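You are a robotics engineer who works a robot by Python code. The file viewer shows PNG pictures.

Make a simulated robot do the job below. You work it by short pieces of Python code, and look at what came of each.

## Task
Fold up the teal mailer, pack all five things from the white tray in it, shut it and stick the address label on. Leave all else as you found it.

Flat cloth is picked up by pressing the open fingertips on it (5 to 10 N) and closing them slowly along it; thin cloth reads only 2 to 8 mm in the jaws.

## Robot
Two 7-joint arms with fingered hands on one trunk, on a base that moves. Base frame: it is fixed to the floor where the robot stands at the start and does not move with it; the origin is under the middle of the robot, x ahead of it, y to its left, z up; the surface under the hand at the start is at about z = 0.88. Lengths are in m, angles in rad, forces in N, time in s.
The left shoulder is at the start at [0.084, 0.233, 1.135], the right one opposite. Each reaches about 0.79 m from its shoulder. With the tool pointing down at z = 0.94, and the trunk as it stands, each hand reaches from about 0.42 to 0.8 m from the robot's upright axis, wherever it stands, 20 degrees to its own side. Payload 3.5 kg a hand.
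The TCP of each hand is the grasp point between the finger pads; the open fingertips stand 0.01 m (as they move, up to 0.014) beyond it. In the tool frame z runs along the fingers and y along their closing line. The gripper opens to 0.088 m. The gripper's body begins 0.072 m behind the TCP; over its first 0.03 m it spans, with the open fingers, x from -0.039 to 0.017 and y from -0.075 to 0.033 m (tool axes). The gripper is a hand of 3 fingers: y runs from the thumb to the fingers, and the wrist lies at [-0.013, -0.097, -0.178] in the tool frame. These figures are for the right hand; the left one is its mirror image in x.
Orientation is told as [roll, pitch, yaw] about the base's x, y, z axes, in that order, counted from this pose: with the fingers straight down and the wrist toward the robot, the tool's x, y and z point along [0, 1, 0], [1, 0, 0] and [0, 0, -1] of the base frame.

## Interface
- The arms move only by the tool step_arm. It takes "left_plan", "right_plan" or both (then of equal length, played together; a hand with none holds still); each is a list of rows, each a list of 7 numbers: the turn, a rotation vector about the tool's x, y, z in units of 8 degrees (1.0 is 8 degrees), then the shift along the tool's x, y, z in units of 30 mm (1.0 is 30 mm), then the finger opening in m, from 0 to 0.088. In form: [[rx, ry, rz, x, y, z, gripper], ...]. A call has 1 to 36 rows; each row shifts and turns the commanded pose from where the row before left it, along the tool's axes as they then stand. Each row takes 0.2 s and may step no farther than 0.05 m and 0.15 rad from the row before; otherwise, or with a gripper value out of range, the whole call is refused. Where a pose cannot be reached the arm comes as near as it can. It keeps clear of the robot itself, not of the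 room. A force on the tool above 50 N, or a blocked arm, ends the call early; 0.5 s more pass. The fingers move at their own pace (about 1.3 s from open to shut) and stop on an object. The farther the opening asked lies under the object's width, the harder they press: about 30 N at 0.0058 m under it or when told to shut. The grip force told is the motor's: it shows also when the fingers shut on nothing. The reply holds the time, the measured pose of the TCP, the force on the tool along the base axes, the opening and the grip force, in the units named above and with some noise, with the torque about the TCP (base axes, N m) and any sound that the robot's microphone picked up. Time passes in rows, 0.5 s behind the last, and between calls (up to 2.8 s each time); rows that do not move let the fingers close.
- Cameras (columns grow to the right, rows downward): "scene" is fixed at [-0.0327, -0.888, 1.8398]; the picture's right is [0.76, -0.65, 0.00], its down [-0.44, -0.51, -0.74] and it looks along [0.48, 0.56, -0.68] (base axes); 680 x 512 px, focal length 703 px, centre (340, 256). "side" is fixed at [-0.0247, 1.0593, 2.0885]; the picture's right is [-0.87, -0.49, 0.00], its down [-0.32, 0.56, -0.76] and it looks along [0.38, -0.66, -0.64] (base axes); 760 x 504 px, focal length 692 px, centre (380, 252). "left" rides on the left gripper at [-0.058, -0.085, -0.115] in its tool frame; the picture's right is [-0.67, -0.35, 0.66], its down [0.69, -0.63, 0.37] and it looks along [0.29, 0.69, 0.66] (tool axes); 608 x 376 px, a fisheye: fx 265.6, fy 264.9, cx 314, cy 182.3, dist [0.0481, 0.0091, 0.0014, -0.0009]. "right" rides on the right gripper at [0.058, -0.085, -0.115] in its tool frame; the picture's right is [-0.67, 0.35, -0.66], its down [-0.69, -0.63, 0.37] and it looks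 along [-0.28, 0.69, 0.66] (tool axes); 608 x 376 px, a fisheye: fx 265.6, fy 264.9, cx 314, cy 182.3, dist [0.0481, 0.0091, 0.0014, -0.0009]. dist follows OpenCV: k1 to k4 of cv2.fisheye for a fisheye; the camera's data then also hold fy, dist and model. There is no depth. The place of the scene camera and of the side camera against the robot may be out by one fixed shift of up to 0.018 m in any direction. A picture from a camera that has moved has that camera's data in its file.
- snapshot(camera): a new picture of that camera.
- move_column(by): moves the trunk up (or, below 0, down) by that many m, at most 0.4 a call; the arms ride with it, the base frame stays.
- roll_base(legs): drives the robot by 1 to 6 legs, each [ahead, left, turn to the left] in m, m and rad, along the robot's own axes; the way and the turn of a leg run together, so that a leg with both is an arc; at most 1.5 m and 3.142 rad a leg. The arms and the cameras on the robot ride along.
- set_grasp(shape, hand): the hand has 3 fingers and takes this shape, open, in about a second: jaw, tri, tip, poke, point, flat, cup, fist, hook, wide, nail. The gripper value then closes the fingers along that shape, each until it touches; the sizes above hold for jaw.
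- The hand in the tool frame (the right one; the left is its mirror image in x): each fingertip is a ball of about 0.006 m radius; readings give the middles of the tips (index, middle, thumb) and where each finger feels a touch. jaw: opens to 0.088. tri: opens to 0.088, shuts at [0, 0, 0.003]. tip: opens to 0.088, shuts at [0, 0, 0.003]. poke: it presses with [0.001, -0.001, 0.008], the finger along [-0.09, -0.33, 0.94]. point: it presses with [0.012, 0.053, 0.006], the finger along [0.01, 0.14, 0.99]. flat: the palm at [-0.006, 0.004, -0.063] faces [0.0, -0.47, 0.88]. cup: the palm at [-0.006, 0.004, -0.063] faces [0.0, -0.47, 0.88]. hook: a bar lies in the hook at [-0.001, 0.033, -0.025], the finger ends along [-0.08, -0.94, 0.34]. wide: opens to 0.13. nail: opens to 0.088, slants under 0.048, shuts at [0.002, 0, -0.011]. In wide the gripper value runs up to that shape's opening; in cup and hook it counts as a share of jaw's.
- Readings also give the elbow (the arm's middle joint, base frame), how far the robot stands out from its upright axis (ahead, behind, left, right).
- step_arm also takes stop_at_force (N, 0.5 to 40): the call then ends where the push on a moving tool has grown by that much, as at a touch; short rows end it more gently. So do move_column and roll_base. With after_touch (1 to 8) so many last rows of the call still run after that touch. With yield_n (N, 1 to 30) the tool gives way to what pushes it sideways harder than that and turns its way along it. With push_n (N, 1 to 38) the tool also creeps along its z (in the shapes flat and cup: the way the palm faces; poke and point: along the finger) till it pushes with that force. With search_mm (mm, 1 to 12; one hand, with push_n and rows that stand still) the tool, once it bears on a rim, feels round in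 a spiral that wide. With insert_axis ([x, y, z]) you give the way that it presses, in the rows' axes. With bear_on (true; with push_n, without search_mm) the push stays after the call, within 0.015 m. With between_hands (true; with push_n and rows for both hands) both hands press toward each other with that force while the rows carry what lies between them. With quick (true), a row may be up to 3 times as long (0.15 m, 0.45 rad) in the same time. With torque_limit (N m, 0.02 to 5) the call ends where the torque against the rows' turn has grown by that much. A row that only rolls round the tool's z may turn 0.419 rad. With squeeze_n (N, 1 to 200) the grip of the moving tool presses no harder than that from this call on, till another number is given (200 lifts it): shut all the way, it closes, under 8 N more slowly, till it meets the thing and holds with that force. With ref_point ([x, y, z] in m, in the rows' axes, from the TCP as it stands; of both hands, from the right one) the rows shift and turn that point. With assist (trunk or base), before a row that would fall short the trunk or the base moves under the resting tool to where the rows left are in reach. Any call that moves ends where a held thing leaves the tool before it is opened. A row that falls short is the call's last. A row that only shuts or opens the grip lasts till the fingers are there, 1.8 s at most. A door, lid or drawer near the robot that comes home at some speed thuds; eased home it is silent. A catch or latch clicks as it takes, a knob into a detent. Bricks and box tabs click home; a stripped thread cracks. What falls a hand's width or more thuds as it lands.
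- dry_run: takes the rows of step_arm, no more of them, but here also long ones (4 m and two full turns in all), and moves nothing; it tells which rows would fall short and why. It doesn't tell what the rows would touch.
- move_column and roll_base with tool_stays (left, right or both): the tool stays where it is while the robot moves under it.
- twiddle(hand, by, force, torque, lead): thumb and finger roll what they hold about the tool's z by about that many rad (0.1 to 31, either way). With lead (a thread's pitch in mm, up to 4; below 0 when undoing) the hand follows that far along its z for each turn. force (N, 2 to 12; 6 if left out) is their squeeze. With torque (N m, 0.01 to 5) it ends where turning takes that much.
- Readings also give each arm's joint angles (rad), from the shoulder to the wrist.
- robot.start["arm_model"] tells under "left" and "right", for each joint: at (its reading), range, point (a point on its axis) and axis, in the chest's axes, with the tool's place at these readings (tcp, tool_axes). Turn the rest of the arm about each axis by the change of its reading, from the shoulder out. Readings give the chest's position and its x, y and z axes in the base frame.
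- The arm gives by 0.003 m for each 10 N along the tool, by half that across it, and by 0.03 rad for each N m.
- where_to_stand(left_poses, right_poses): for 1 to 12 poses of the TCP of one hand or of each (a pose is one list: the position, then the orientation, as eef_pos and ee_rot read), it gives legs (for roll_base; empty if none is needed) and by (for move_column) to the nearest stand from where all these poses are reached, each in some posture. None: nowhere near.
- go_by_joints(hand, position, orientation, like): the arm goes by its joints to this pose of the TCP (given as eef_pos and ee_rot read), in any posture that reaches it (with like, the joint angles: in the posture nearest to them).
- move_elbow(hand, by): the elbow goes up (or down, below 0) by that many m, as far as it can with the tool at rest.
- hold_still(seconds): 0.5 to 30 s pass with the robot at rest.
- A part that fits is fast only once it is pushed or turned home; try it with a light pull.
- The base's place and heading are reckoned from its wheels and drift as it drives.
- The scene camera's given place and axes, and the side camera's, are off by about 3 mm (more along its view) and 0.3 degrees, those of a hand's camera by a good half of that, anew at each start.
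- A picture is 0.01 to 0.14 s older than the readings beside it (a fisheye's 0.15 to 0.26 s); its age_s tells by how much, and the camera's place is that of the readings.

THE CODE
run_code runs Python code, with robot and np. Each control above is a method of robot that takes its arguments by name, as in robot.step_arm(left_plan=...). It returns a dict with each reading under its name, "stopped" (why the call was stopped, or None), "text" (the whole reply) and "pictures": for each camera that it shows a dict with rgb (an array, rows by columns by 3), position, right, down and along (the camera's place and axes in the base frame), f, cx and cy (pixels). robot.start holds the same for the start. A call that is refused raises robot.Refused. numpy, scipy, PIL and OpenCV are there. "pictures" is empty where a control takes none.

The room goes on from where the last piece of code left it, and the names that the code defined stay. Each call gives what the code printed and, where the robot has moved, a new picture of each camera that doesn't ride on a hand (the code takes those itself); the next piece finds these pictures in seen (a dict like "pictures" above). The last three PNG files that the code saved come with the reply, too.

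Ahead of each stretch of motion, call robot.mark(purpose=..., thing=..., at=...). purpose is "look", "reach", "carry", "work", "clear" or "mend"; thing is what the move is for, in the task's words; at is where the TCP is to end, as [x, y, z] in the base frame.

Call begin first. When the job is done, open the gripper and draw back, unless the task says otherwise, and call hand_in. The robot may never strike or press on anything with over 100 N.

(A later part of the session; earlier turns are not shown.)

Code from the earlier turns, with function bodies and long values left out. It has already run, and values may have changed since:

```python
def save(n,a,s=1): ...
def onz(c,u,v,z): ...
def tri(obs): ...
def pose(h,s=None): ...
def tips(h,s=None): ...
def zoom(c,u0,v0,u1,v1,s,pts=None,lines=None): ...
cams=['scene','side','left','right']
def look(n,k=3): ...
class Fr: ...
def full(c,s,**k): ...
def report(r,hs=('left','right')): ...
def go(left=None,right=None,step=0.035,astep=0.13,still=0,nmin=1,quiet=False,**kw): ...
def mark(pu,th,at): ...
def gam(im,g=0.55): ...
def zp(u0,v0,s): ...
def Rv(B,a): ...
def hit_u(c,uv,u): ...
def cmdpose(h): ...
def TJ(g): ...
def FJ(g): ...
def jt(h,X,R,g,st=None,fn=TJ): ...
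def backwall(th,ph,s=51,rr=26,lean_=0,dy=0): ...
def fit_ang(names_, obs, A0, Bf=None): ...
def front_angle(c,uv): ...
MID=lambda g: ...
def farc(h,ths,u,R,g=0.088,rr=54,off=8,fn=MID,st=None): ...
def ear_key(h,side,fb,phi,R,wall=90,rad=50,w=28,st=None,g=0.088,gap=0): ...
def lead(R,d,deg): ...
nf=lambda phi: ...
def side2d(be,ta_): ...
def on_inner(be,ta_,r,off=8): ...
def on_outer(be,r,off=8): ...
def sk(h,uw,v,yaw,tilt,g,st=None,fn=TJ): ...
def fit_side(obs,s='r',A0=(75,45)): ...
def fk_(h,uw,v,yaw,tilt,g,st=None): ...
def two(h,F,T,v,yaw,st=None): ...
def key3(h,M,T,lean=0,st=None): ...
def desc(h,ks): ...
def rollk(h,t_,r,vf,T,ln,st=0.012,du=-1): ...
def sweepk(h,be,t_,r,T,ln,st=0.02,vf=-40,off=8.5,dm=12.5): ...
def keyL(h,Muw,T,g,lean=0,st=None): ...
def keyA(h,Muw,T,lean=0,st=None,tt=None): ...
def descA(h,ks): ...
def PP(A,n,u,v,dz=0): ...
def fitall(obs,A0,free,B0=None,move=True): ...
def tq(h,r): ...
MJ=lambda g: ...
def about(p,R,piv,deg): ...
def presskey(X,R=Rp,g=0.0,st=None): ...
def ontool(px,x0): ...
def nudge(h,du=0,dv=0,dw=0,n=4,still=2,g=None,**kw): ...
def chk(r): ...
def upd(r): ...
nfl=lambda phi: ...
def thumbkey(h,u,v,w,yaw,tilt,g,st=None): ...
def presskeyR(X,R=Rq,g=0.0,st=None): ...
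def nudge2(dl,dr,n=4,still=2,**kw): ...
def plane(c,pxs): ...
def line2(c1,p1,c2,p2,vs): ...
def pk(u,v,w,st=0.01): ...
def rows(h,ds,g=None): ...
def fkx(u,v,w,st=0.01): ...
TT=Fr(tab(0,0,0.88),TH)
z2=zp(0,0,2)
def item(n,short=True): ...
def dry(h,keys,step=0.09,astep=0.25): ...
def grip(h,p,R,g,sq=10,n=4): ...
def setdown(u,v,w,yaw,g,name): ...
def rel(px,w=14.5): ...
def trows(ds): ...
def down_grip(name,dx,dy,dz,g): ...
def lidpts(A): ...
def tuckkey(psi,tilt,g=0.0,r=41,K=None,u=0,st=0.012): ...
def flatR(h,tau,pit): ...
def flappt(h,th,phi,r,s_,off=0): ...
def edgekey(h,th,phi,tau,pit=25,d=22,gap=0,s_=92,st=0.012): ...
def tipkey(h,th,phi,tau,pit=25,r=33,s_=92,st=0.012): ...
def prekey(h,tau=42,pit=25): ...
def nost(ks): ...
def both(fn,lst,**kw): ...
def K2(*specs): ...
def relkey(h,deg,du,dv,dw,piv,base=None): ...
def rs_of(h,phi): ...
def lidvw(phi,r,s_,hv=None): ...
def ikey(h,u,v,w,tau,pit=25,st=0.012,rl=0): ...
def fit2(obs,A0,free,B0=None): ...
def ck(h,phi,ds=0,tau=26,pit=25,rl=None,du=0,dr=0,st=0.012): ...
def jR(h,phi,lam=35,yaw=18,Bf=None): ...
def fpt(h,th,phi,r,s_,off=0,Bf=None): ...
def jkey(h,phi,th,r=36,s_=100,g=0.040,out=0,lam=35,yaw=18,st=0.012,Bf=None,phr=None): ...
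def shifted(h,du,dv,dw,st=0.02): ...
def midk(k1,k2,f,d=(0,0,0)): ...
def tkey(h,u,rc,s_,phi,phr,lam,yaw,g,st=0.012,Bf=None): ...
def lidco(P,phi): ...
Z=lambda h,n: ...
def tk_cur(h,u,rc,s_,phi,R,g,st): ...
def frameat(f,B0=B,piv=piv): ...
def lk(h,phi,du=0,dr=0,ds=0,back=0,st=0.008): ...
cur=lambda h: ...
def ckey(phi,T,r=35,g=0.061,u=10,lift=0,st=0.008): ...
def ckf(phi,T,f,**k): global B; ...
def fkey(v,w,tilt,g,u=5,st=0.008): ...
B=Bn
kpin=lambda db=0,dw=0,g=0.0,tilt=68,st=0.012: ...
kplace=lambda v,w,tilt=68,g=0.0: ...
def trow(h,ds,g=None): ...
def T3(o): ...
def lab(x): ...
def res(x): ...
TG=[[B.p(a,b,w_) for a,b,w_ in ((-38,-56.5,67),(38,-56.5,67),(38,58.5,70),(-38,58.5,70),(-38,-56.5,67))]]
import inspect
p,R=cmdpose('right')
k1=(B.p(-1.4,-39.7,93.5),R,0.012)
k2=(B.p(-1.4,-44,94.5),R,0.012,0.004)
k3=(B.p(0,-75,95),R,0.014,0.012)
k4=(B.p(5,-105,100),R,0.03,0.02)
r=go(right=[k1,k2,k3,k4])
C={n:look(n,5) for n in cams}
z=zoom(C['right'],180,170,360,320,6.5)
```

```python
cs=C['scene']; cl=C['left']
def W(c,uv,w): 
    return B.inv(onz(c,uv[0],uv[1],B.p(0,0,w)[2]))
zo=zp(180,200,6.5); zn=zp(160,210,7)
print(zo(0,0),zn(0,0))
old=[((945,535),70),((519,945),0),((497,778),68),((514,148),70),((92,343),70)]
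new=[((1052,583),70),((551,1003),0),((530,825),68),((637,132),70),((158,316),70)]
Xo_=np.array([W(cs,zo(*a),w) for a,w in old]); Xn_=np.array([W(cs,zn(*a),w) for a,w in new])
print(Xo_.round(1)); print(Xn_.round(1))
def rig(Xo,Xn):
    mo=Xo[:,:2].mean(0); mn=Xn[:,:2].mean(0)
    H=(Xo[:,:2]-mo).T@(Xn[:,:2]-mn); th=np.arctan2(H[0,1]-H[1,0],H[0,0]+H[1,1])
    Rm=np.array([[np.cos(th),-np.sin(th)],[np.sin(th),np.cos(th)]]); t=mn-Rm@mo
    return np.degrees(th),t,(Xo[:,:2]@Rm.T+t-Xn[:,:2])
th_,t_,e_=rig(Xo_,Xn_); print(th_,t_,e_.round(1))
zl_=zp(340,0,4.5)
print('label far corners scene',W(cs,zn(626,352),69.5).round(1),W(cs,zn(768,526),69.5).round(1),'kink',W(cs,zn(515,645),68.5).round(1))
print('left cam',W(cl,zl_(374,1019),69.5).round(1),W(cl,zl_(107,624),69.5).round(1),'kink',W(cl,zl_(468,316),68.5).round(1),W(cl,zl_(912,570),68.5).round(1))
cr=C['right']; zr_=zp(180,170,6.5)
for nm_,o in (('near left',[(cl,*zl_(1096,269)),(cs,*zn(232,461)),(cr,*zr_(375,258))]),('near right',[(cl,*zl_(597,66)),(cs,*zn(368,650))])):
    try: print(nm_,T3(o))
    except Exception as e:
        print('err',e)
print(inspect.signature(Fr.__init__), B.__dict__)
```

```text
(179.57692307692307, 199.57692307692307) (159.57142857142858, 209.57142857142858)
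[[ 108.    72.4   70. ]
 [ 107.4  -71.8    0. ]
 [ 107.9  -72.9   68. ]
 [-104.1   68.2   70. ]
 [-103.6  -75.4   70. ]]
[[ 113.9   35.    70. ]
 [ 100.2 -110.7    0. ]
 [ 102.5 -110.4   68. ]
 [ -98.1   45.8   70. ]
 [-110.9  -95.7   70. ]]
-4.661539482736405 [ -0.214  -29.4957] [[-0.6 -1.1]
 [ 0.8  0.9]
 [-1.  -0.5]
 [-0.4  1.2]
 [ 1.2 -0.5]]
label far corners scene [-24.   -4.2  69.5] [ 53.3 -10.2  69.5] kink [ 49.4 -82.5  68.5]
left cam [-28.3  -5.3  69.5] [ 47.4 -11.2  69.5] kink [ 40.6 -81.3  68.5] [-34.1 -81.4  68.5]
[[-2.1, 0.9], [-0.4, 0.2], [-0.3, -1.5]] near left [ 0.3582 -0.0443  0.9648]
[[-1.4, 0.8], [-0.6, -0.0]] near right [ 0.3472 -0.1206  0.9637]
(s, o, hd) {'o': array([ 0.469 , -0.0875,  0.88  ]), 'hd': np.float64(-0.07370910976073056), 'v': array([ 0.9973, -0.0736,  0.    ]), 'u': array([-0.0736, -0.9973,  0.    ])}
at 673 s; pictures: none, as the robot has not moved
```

```python
Bold3=B
B=Fr(Bold3.p(-0.2,-29.5,0),Bold3.hd+np.radians(-4.66))
print(TT.inv(B.p(0,0,0)), [TT.inv(B.p(u_,v_,0)).round(0) for u_,v_ in ((-106,-73),(106,-73))])
for h in ('left','right'):
    p,R=pose(h); print(h,B.inv(p).round(1),B.inv(cmdpose(h)[0]).round(1),[B.inv(t).round(1) for t in tips(h)])
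TG=[[B.p(-38,-56.5,67.5),B.p(38,-56.5,67.5),B.p(38,58.5,70),B.p(-38,58.5,70),B.p(-38,-56.5,67.5)]]
BOXL=[[B.p(-106,-73,68),B.p(106,-73,68),B.p(106,71,70),B.p(-106,71,70),B.p(-106,-73,68)],[B.p(106,-73,68),B.p(106,-73,0),B.p(106,71,0),B.p(106,71,70)]]
save('a.png',zoom(cs,160,210,330,360,7,lines=TG+BOXL))
save('b.png',zoom(cl,270,0,608,376,3,lines=TG+BOXL))
pl,Rl=cmdpose('left')
RH=B.R(-88,6,0)
kl=[(pl+np.array([0,0,0.012]),Rl,0.03),(B.p(-55,45,98),RH,0.015),(B.p(-72,5,94),RH,0.005),(B.p(-73,-3,84),RH,0.005)]
print(dry('left',kl))
pr,Rr=cmdpose('right')
kr=[(Bold3.p(3.5,-107.5,86),Rr,0.0,0.003)]
print(dry('right',kr), B.inv(kr[0][0]))
```

```text
[413.253   87.1772   0.    ] [array([318.,   1.,   0.]), array([528.,  28.,   0.])]
left [-3.3 70.  78.6] [-3.5 70.3 76.4] [array([17.8, 66.9, 75. ]), array([17.1, 81.4, 75. ]), array([-24.3,  69.1,  75.4])]
right [ 10.9 -74.7  98.2] [ 10.9 -74.7  98.2] [array([  6.4, -63.8, 116.8]), array([ 20.2, -63.5, 116.3]), array([ 10.3, -80.9,  74. ])]
every row is in reach
every row is in reach [ 10.0247 -77.4416  86.    ]
at 673 s; pictures: scene, side, a.png, b.png
```

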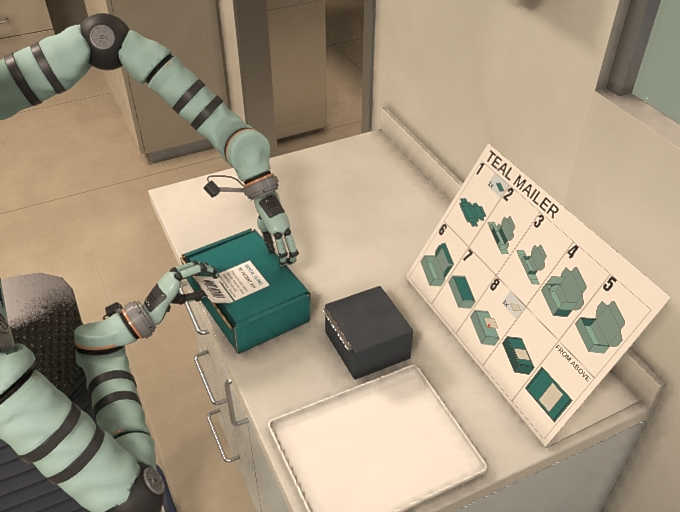

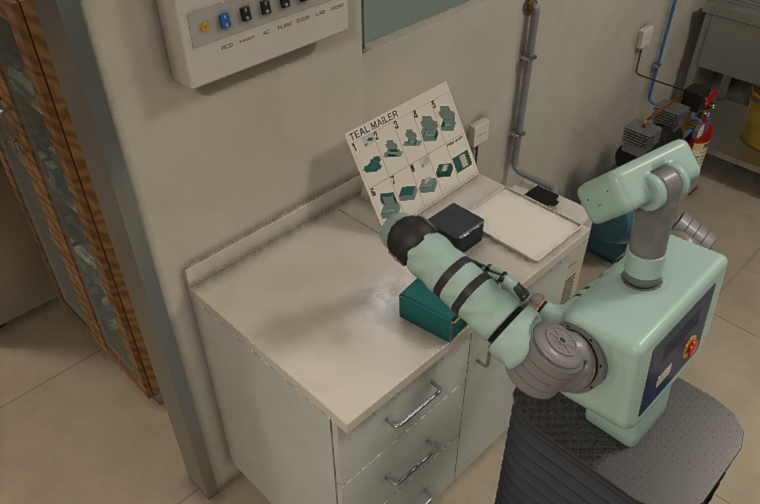

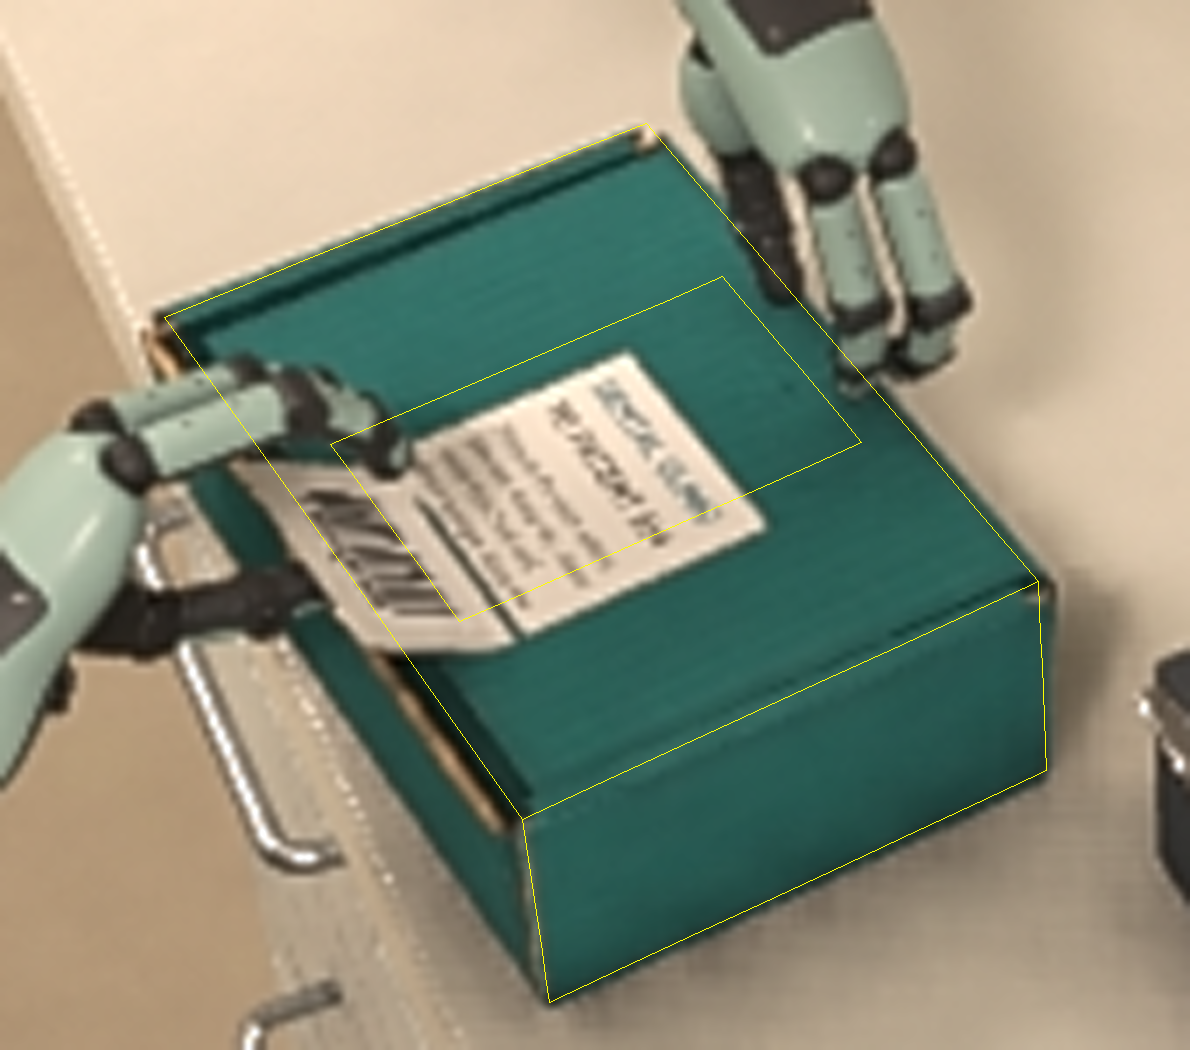

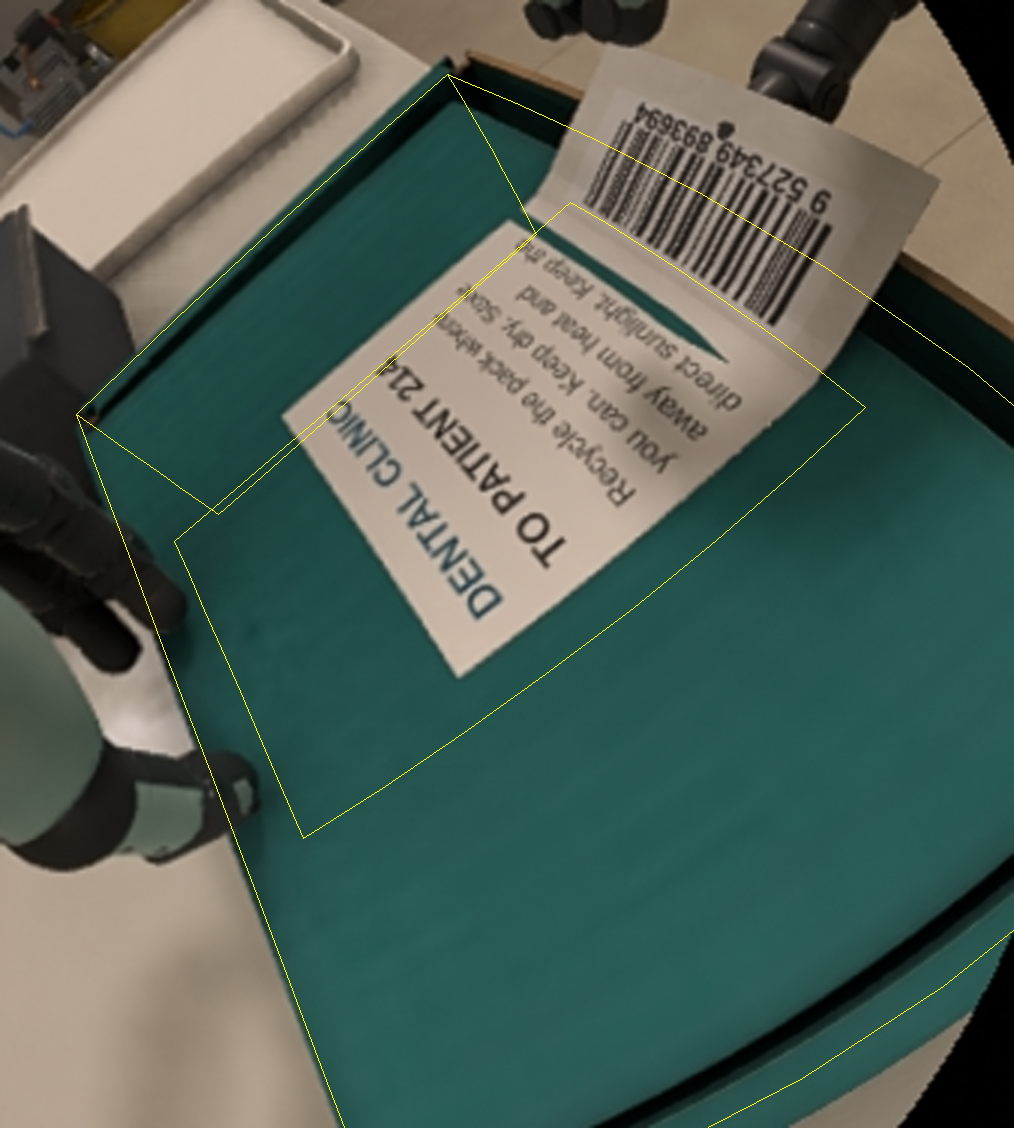

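```python
mark('mend','address label',B.p(-73,-3,77))
r=go(left=kl,step=0.03)
r=go(left=[(B.p(-73,-3,72),RH,0.005,0.004)],stop_at_force=4,quiet=True)
print(r['stopped'])
r=upd(robot.step_arm(left_plan=Z('left',5),push_n=12,bear_on=True))
report(r)
C={n:look(n,3) for n in cams}
save('a.png',zoom(C['scene'],160,210,330,360,7,lines=TG+BOXL))
save('b.png',full(C['left'],2))
save('c.png',gam(zoom(C['right'],180,170,360,320,6.5),0.5))
```

```text
left tcp [-73.3  -3.6  83.5] yaw -88.3 tilt 6.0 roll 0.2 F [ 0.  -0.1 -0.2] g 0.0066 0.1 tips [[-66.9, -6.8, 82.6], [-66.7, 4.8, 81.2], [-80.0, -3.6, 80.3]]
  | right_touch: [-, -, [0.0008, -0.0175, 0.0042]]
  | left joints allow a turn about the tool's z of: [6.283, -2.618]
stopped in row 3 (left hand): the force on the tool changed by as much as was asked; the commanded pose now lies on the row's line, as far along as the tool got
left tcp [-74.9  -3.   76.3] yaw -88.3 tilt 6.0 roll 0.1 F [-1.8  1.  12.9] g 0.0055 0.1 tips [[-66.0, -7.6, 73.7], [-66.2, 6.5, 73.5], [-82.4, -3.4, 73.7]]
right tcp [  8.9 -73.3  98.7] yaw -6.4 tilt 67.4 roll 8.3 F [ 0.2 -0.5 -0.1] g 0.03 0.0 tips [[4.4, -62.4, 117.3], [18.2, -62.1, 116.8], [8.0, -79.7, 77.7]]
  | left_mean force: [0.57, 2.25, 10.47]
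  | left_still pressing with: 12
  | left_touch: [-, -, [-0.0028, -0.0112, 0.0096]]
  | right_mean force: [0.24, -0.01, -0.04]
  | left joints allow a turn about the tool's z of: [6.283, -2.618]
at 677 s; pictures: scene, side, a.png, b.png, c.png
```

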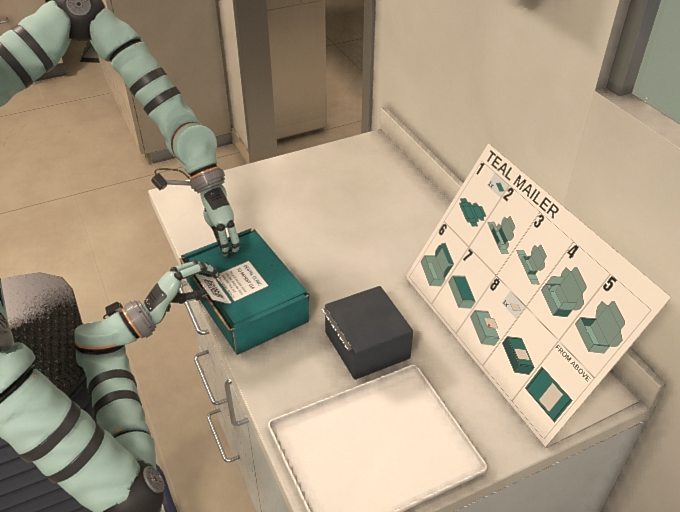

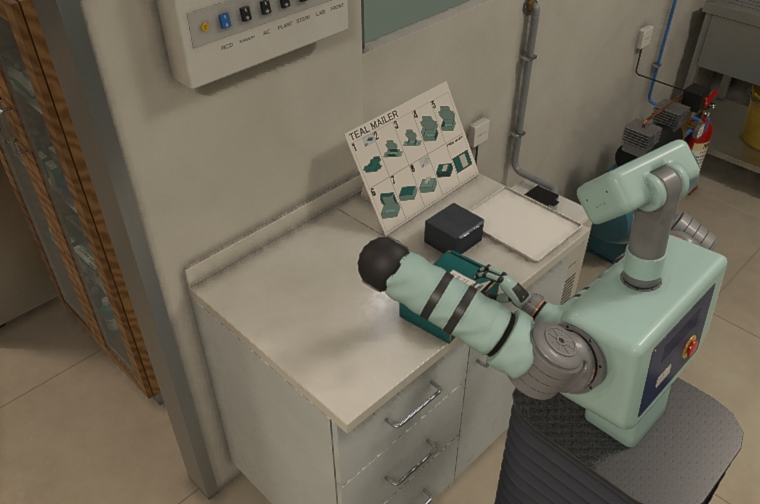

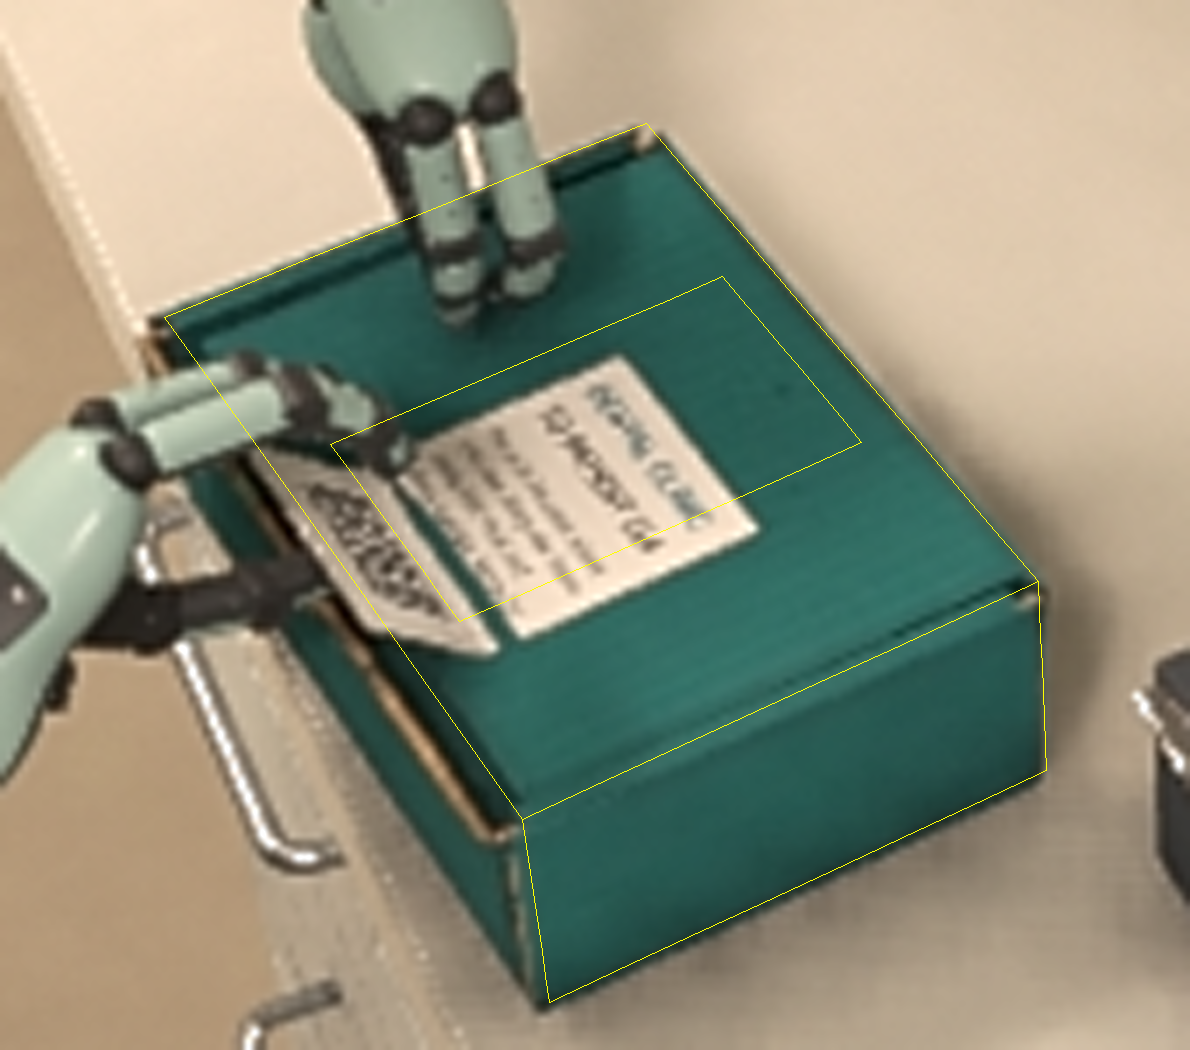

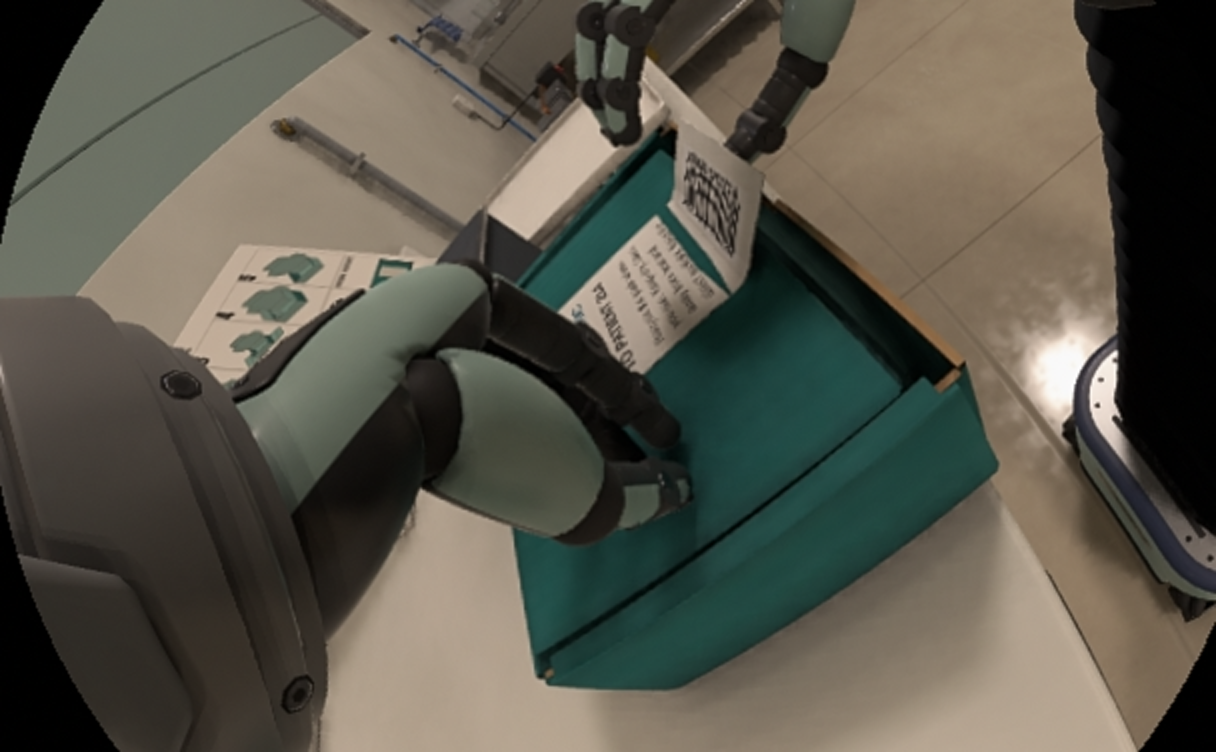

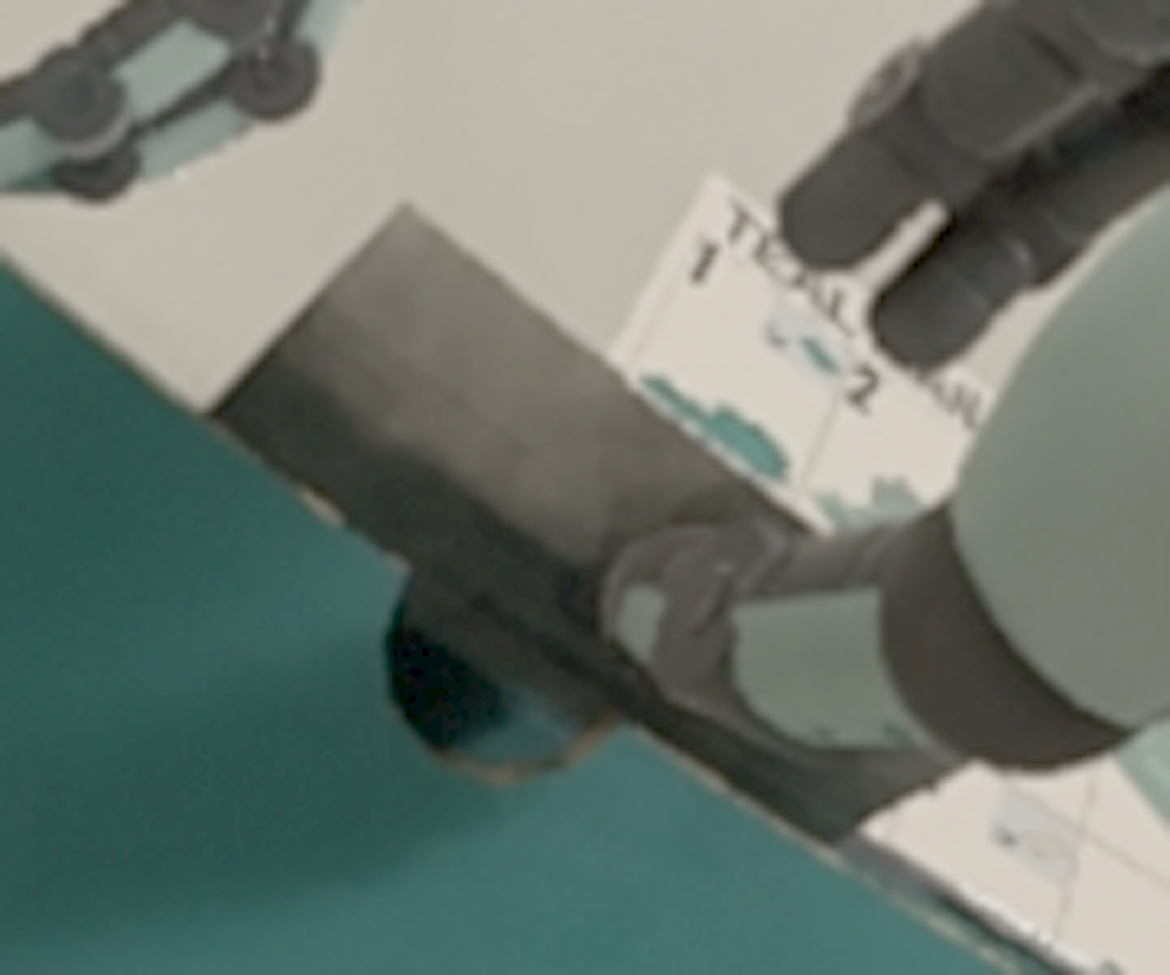

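```python
C={n:look(n,6) for n in cams}
cs,cl,cr,csd=C['scene'],C['left'],C['right'],C['side']
save('a.png',zoom(cl,270,20,430,200,6))
save('b.png',gam(zoom(cr,190,180,350,320,7),0.45))
save('c.png',zoom(csd,420,240,520,320,11))
```

```text
at 677 s; pictures: a.png, b.png, c.png
```

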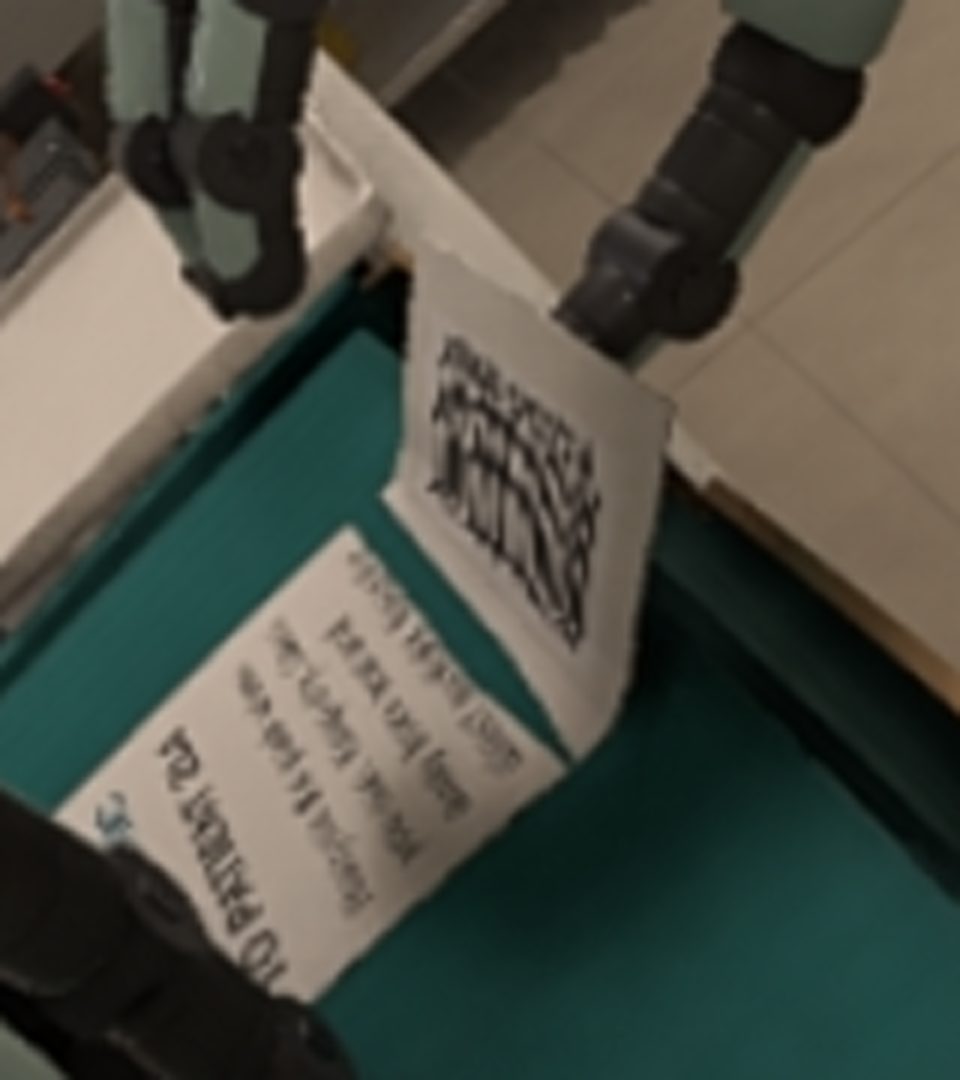

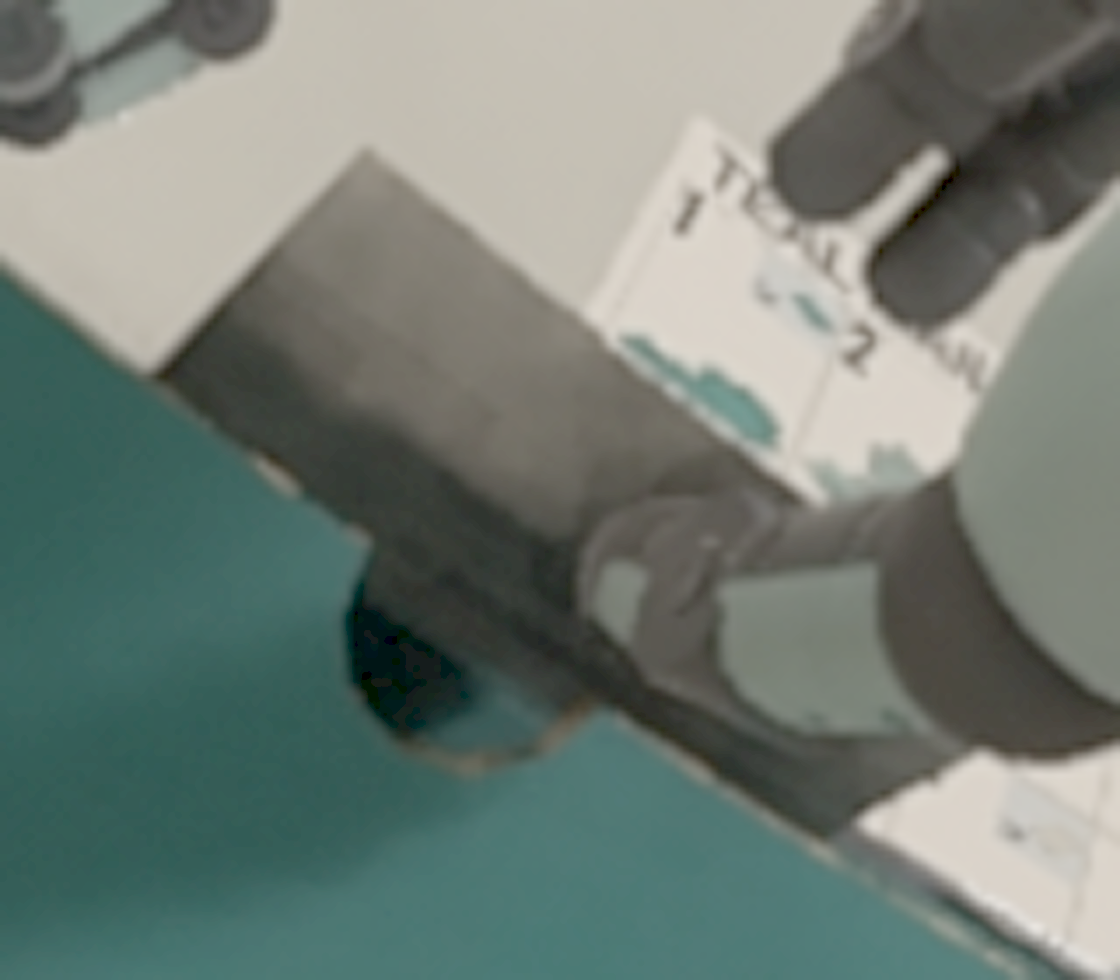

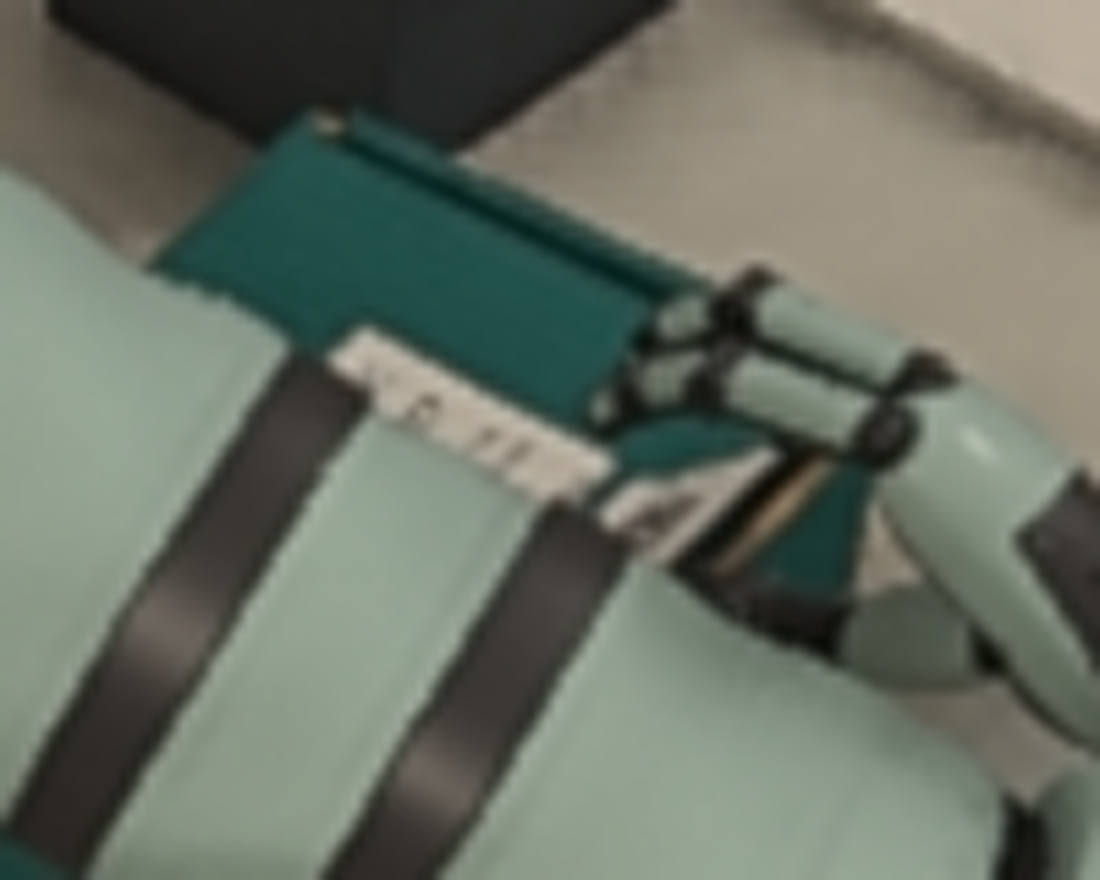

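```python
za_=zp(270,20,6); zb_=zp(190,180,7); zc_=zp(420,240,11)
NL=T3([(cl,*za_(677,400)),(cr,*zb_(368,148))]); NR=T3([(cl,*za_(417,248)),(cs,*zn(368,630)),(csd,*zc_(783,450))])
print(B.inv(NL).round(1),B.inv(NR).round(1))
for nm_,xy in (('dip far R',(350,526)),('dip near R',(382,493)),('dip L',(571,765)),('bend R',(400,475)),('bend L',(625,700))):
    print(nm_,W(cl,za_(*xy),66.5).round(1))
print('scene',[W(cs,zn(*xy),w).round(1) for xy,w in (((620,355),68.5),((759,528),68.5),((522,638),66.5),((498,652),66.5))])
new2=[((1047,583),70),((543,1008),0),((522,830),68),((635,134),70),((153,318),70)]
Xn2=np.array([W(cs,zn(*a),w) for a,w in new2]); Xn1=np.array([W(cs,zn(*a),w) for a,w in new])
print(rig(Xn1,Xn2))
```

```text
[[0.4, 0.5], [0.7, -0.2]] [[-0.9, -2.1], [0.4, 0.5], [-0.6, 0.5]] [-29.5 -84.8  90.1] [ 50.5 -83.8  89.4]
dip far R [ 45.  -46.3  66.5]
dip near R [ 45.  -53.2  66.5]
dip L [-30.3 -49.4  66.5]
bend R [ 44.8 -57.1  66.5]
bend L [-28.8 -58.8  66.5]
scene [array([-26.6,  21.8,  68.5]), array([50.2, 21.7, 68.5]), array([ 50.7, -45.6,  66.5]), array([ 51.8, -52.8,  66.5])]
(np.float64(-0.094623179564479), array([ 0.1397, -1.5761]), array([[ 0.9384, -0.7002],
       [-0.3433,  0.6434],
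       [-0.3806,  0.568 ],
       [-0.2142, -0.5422],
       [-0.0004,  0.031 ]]))
at 677 s; pictures: none, as the robot has not moved
```

```python
B=Fr(B.p(0.1,-1.6,0),B.hd)
TG=[[B.p(-38,-56.5,67.5),B.p(38,-56.5,67.5),B.p(38,58.5,70),B.p(-38,58.5,70),B.p(-38,-56.5,67.5)]]
BOXL=[[B.p(-106,-73,68),B.p(106,-73,68),B.p(106,71,70),B.p(-106,71,70),B.p(-106,-73,68)],[B.p(106,-73,68),B.p(106,-73,0),B.p(106,71,0),B.p(106,71,70)]]
pr,Rr=cmdpose('right'); x0=B.inv(pr); print(x0)
x1=np.array([9.5,-76,86])
ks=[(B.p(*(x0+(x1-x0)*f_)),Rr,g_) for f_,g_ in zip((0.05,0.25,0.45,0.65,0.85,1.0),(0.024,0.018,0.012,0.006,0.0,0.0))]
mark('mend','address label',B.p(*x1))
r=go(right=ks,still=3,squeeze_n=6)
report(r,['left'])
C={n:look(n,3) for n in cams}
cs,cl,cr,csd=C['scene'],C['left'],C['right'],C['side']
save('a.png',zoom(cl,270,20,430,200,6))
save('b.png',gam(zoom(cr,190,160,350,300,7),0.45))
save('c.png',zoom(cs,160,210,330,360,7,lines=TG))
```

```text
[  8.8059 -71.6719  98.7   ]
right tcp [  9.1 -77.5  86.7] yaw -6.4 tilt 67.4 roll 8.3 F [-1.2 -0.6 -0.6] g 0.0 6.4 tips [[3.4, -73.6, 88.5], [18.7, -72.3, 88.6], [9.3, -76.9, 79.8]]
  | left_mean force: [1.48, 1.14, 11.52]
  | left_still pressing with: 12
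  | left_touch: [-, -, [-0.0037, -0.0114, 0.0099]]
  | right_mean force: [-0.02, 0.52, 0.15]
  | right_touch: [[0.0053, -0.0014, 0.0002], [-0.0096, -0.0006, 0.0026], [0.0002, -0.0025, 0.0037]]
  | right joints allow a turn about the tool's z of: [1.396, -3.142]
left tcp [-74.7  -1.2  76.4] yaw -88.3 tilt 6.1 roll 0.2 F [-0.9  2.4 10.5] g 0.006 0.1 tips [[-65.8, -5.9, 73.8], [-66.0, 8.3, 73.7], [-83.0, -1.9, 73.6]]
  | left_mean force: [1.48, 1.14, 11.52]
  | left_still pressing with: 12
  | left_touch: [-, -, [-0.0037, -0.0114, 0.0099]]
  | right_mean force: [-0.02, 0.52, 0.15]
  | right_touch: [[0.0053, -0.0014, 0.0002], [-0.0096, -0.0006, 0.0026], [0.0002, -0.0025, 0.0037]]
  | right joints allow a turn about the tool's z of: [1.396, -3.142]
at 679 s; pictures: scene, side, a.png, b.png, c.png
```

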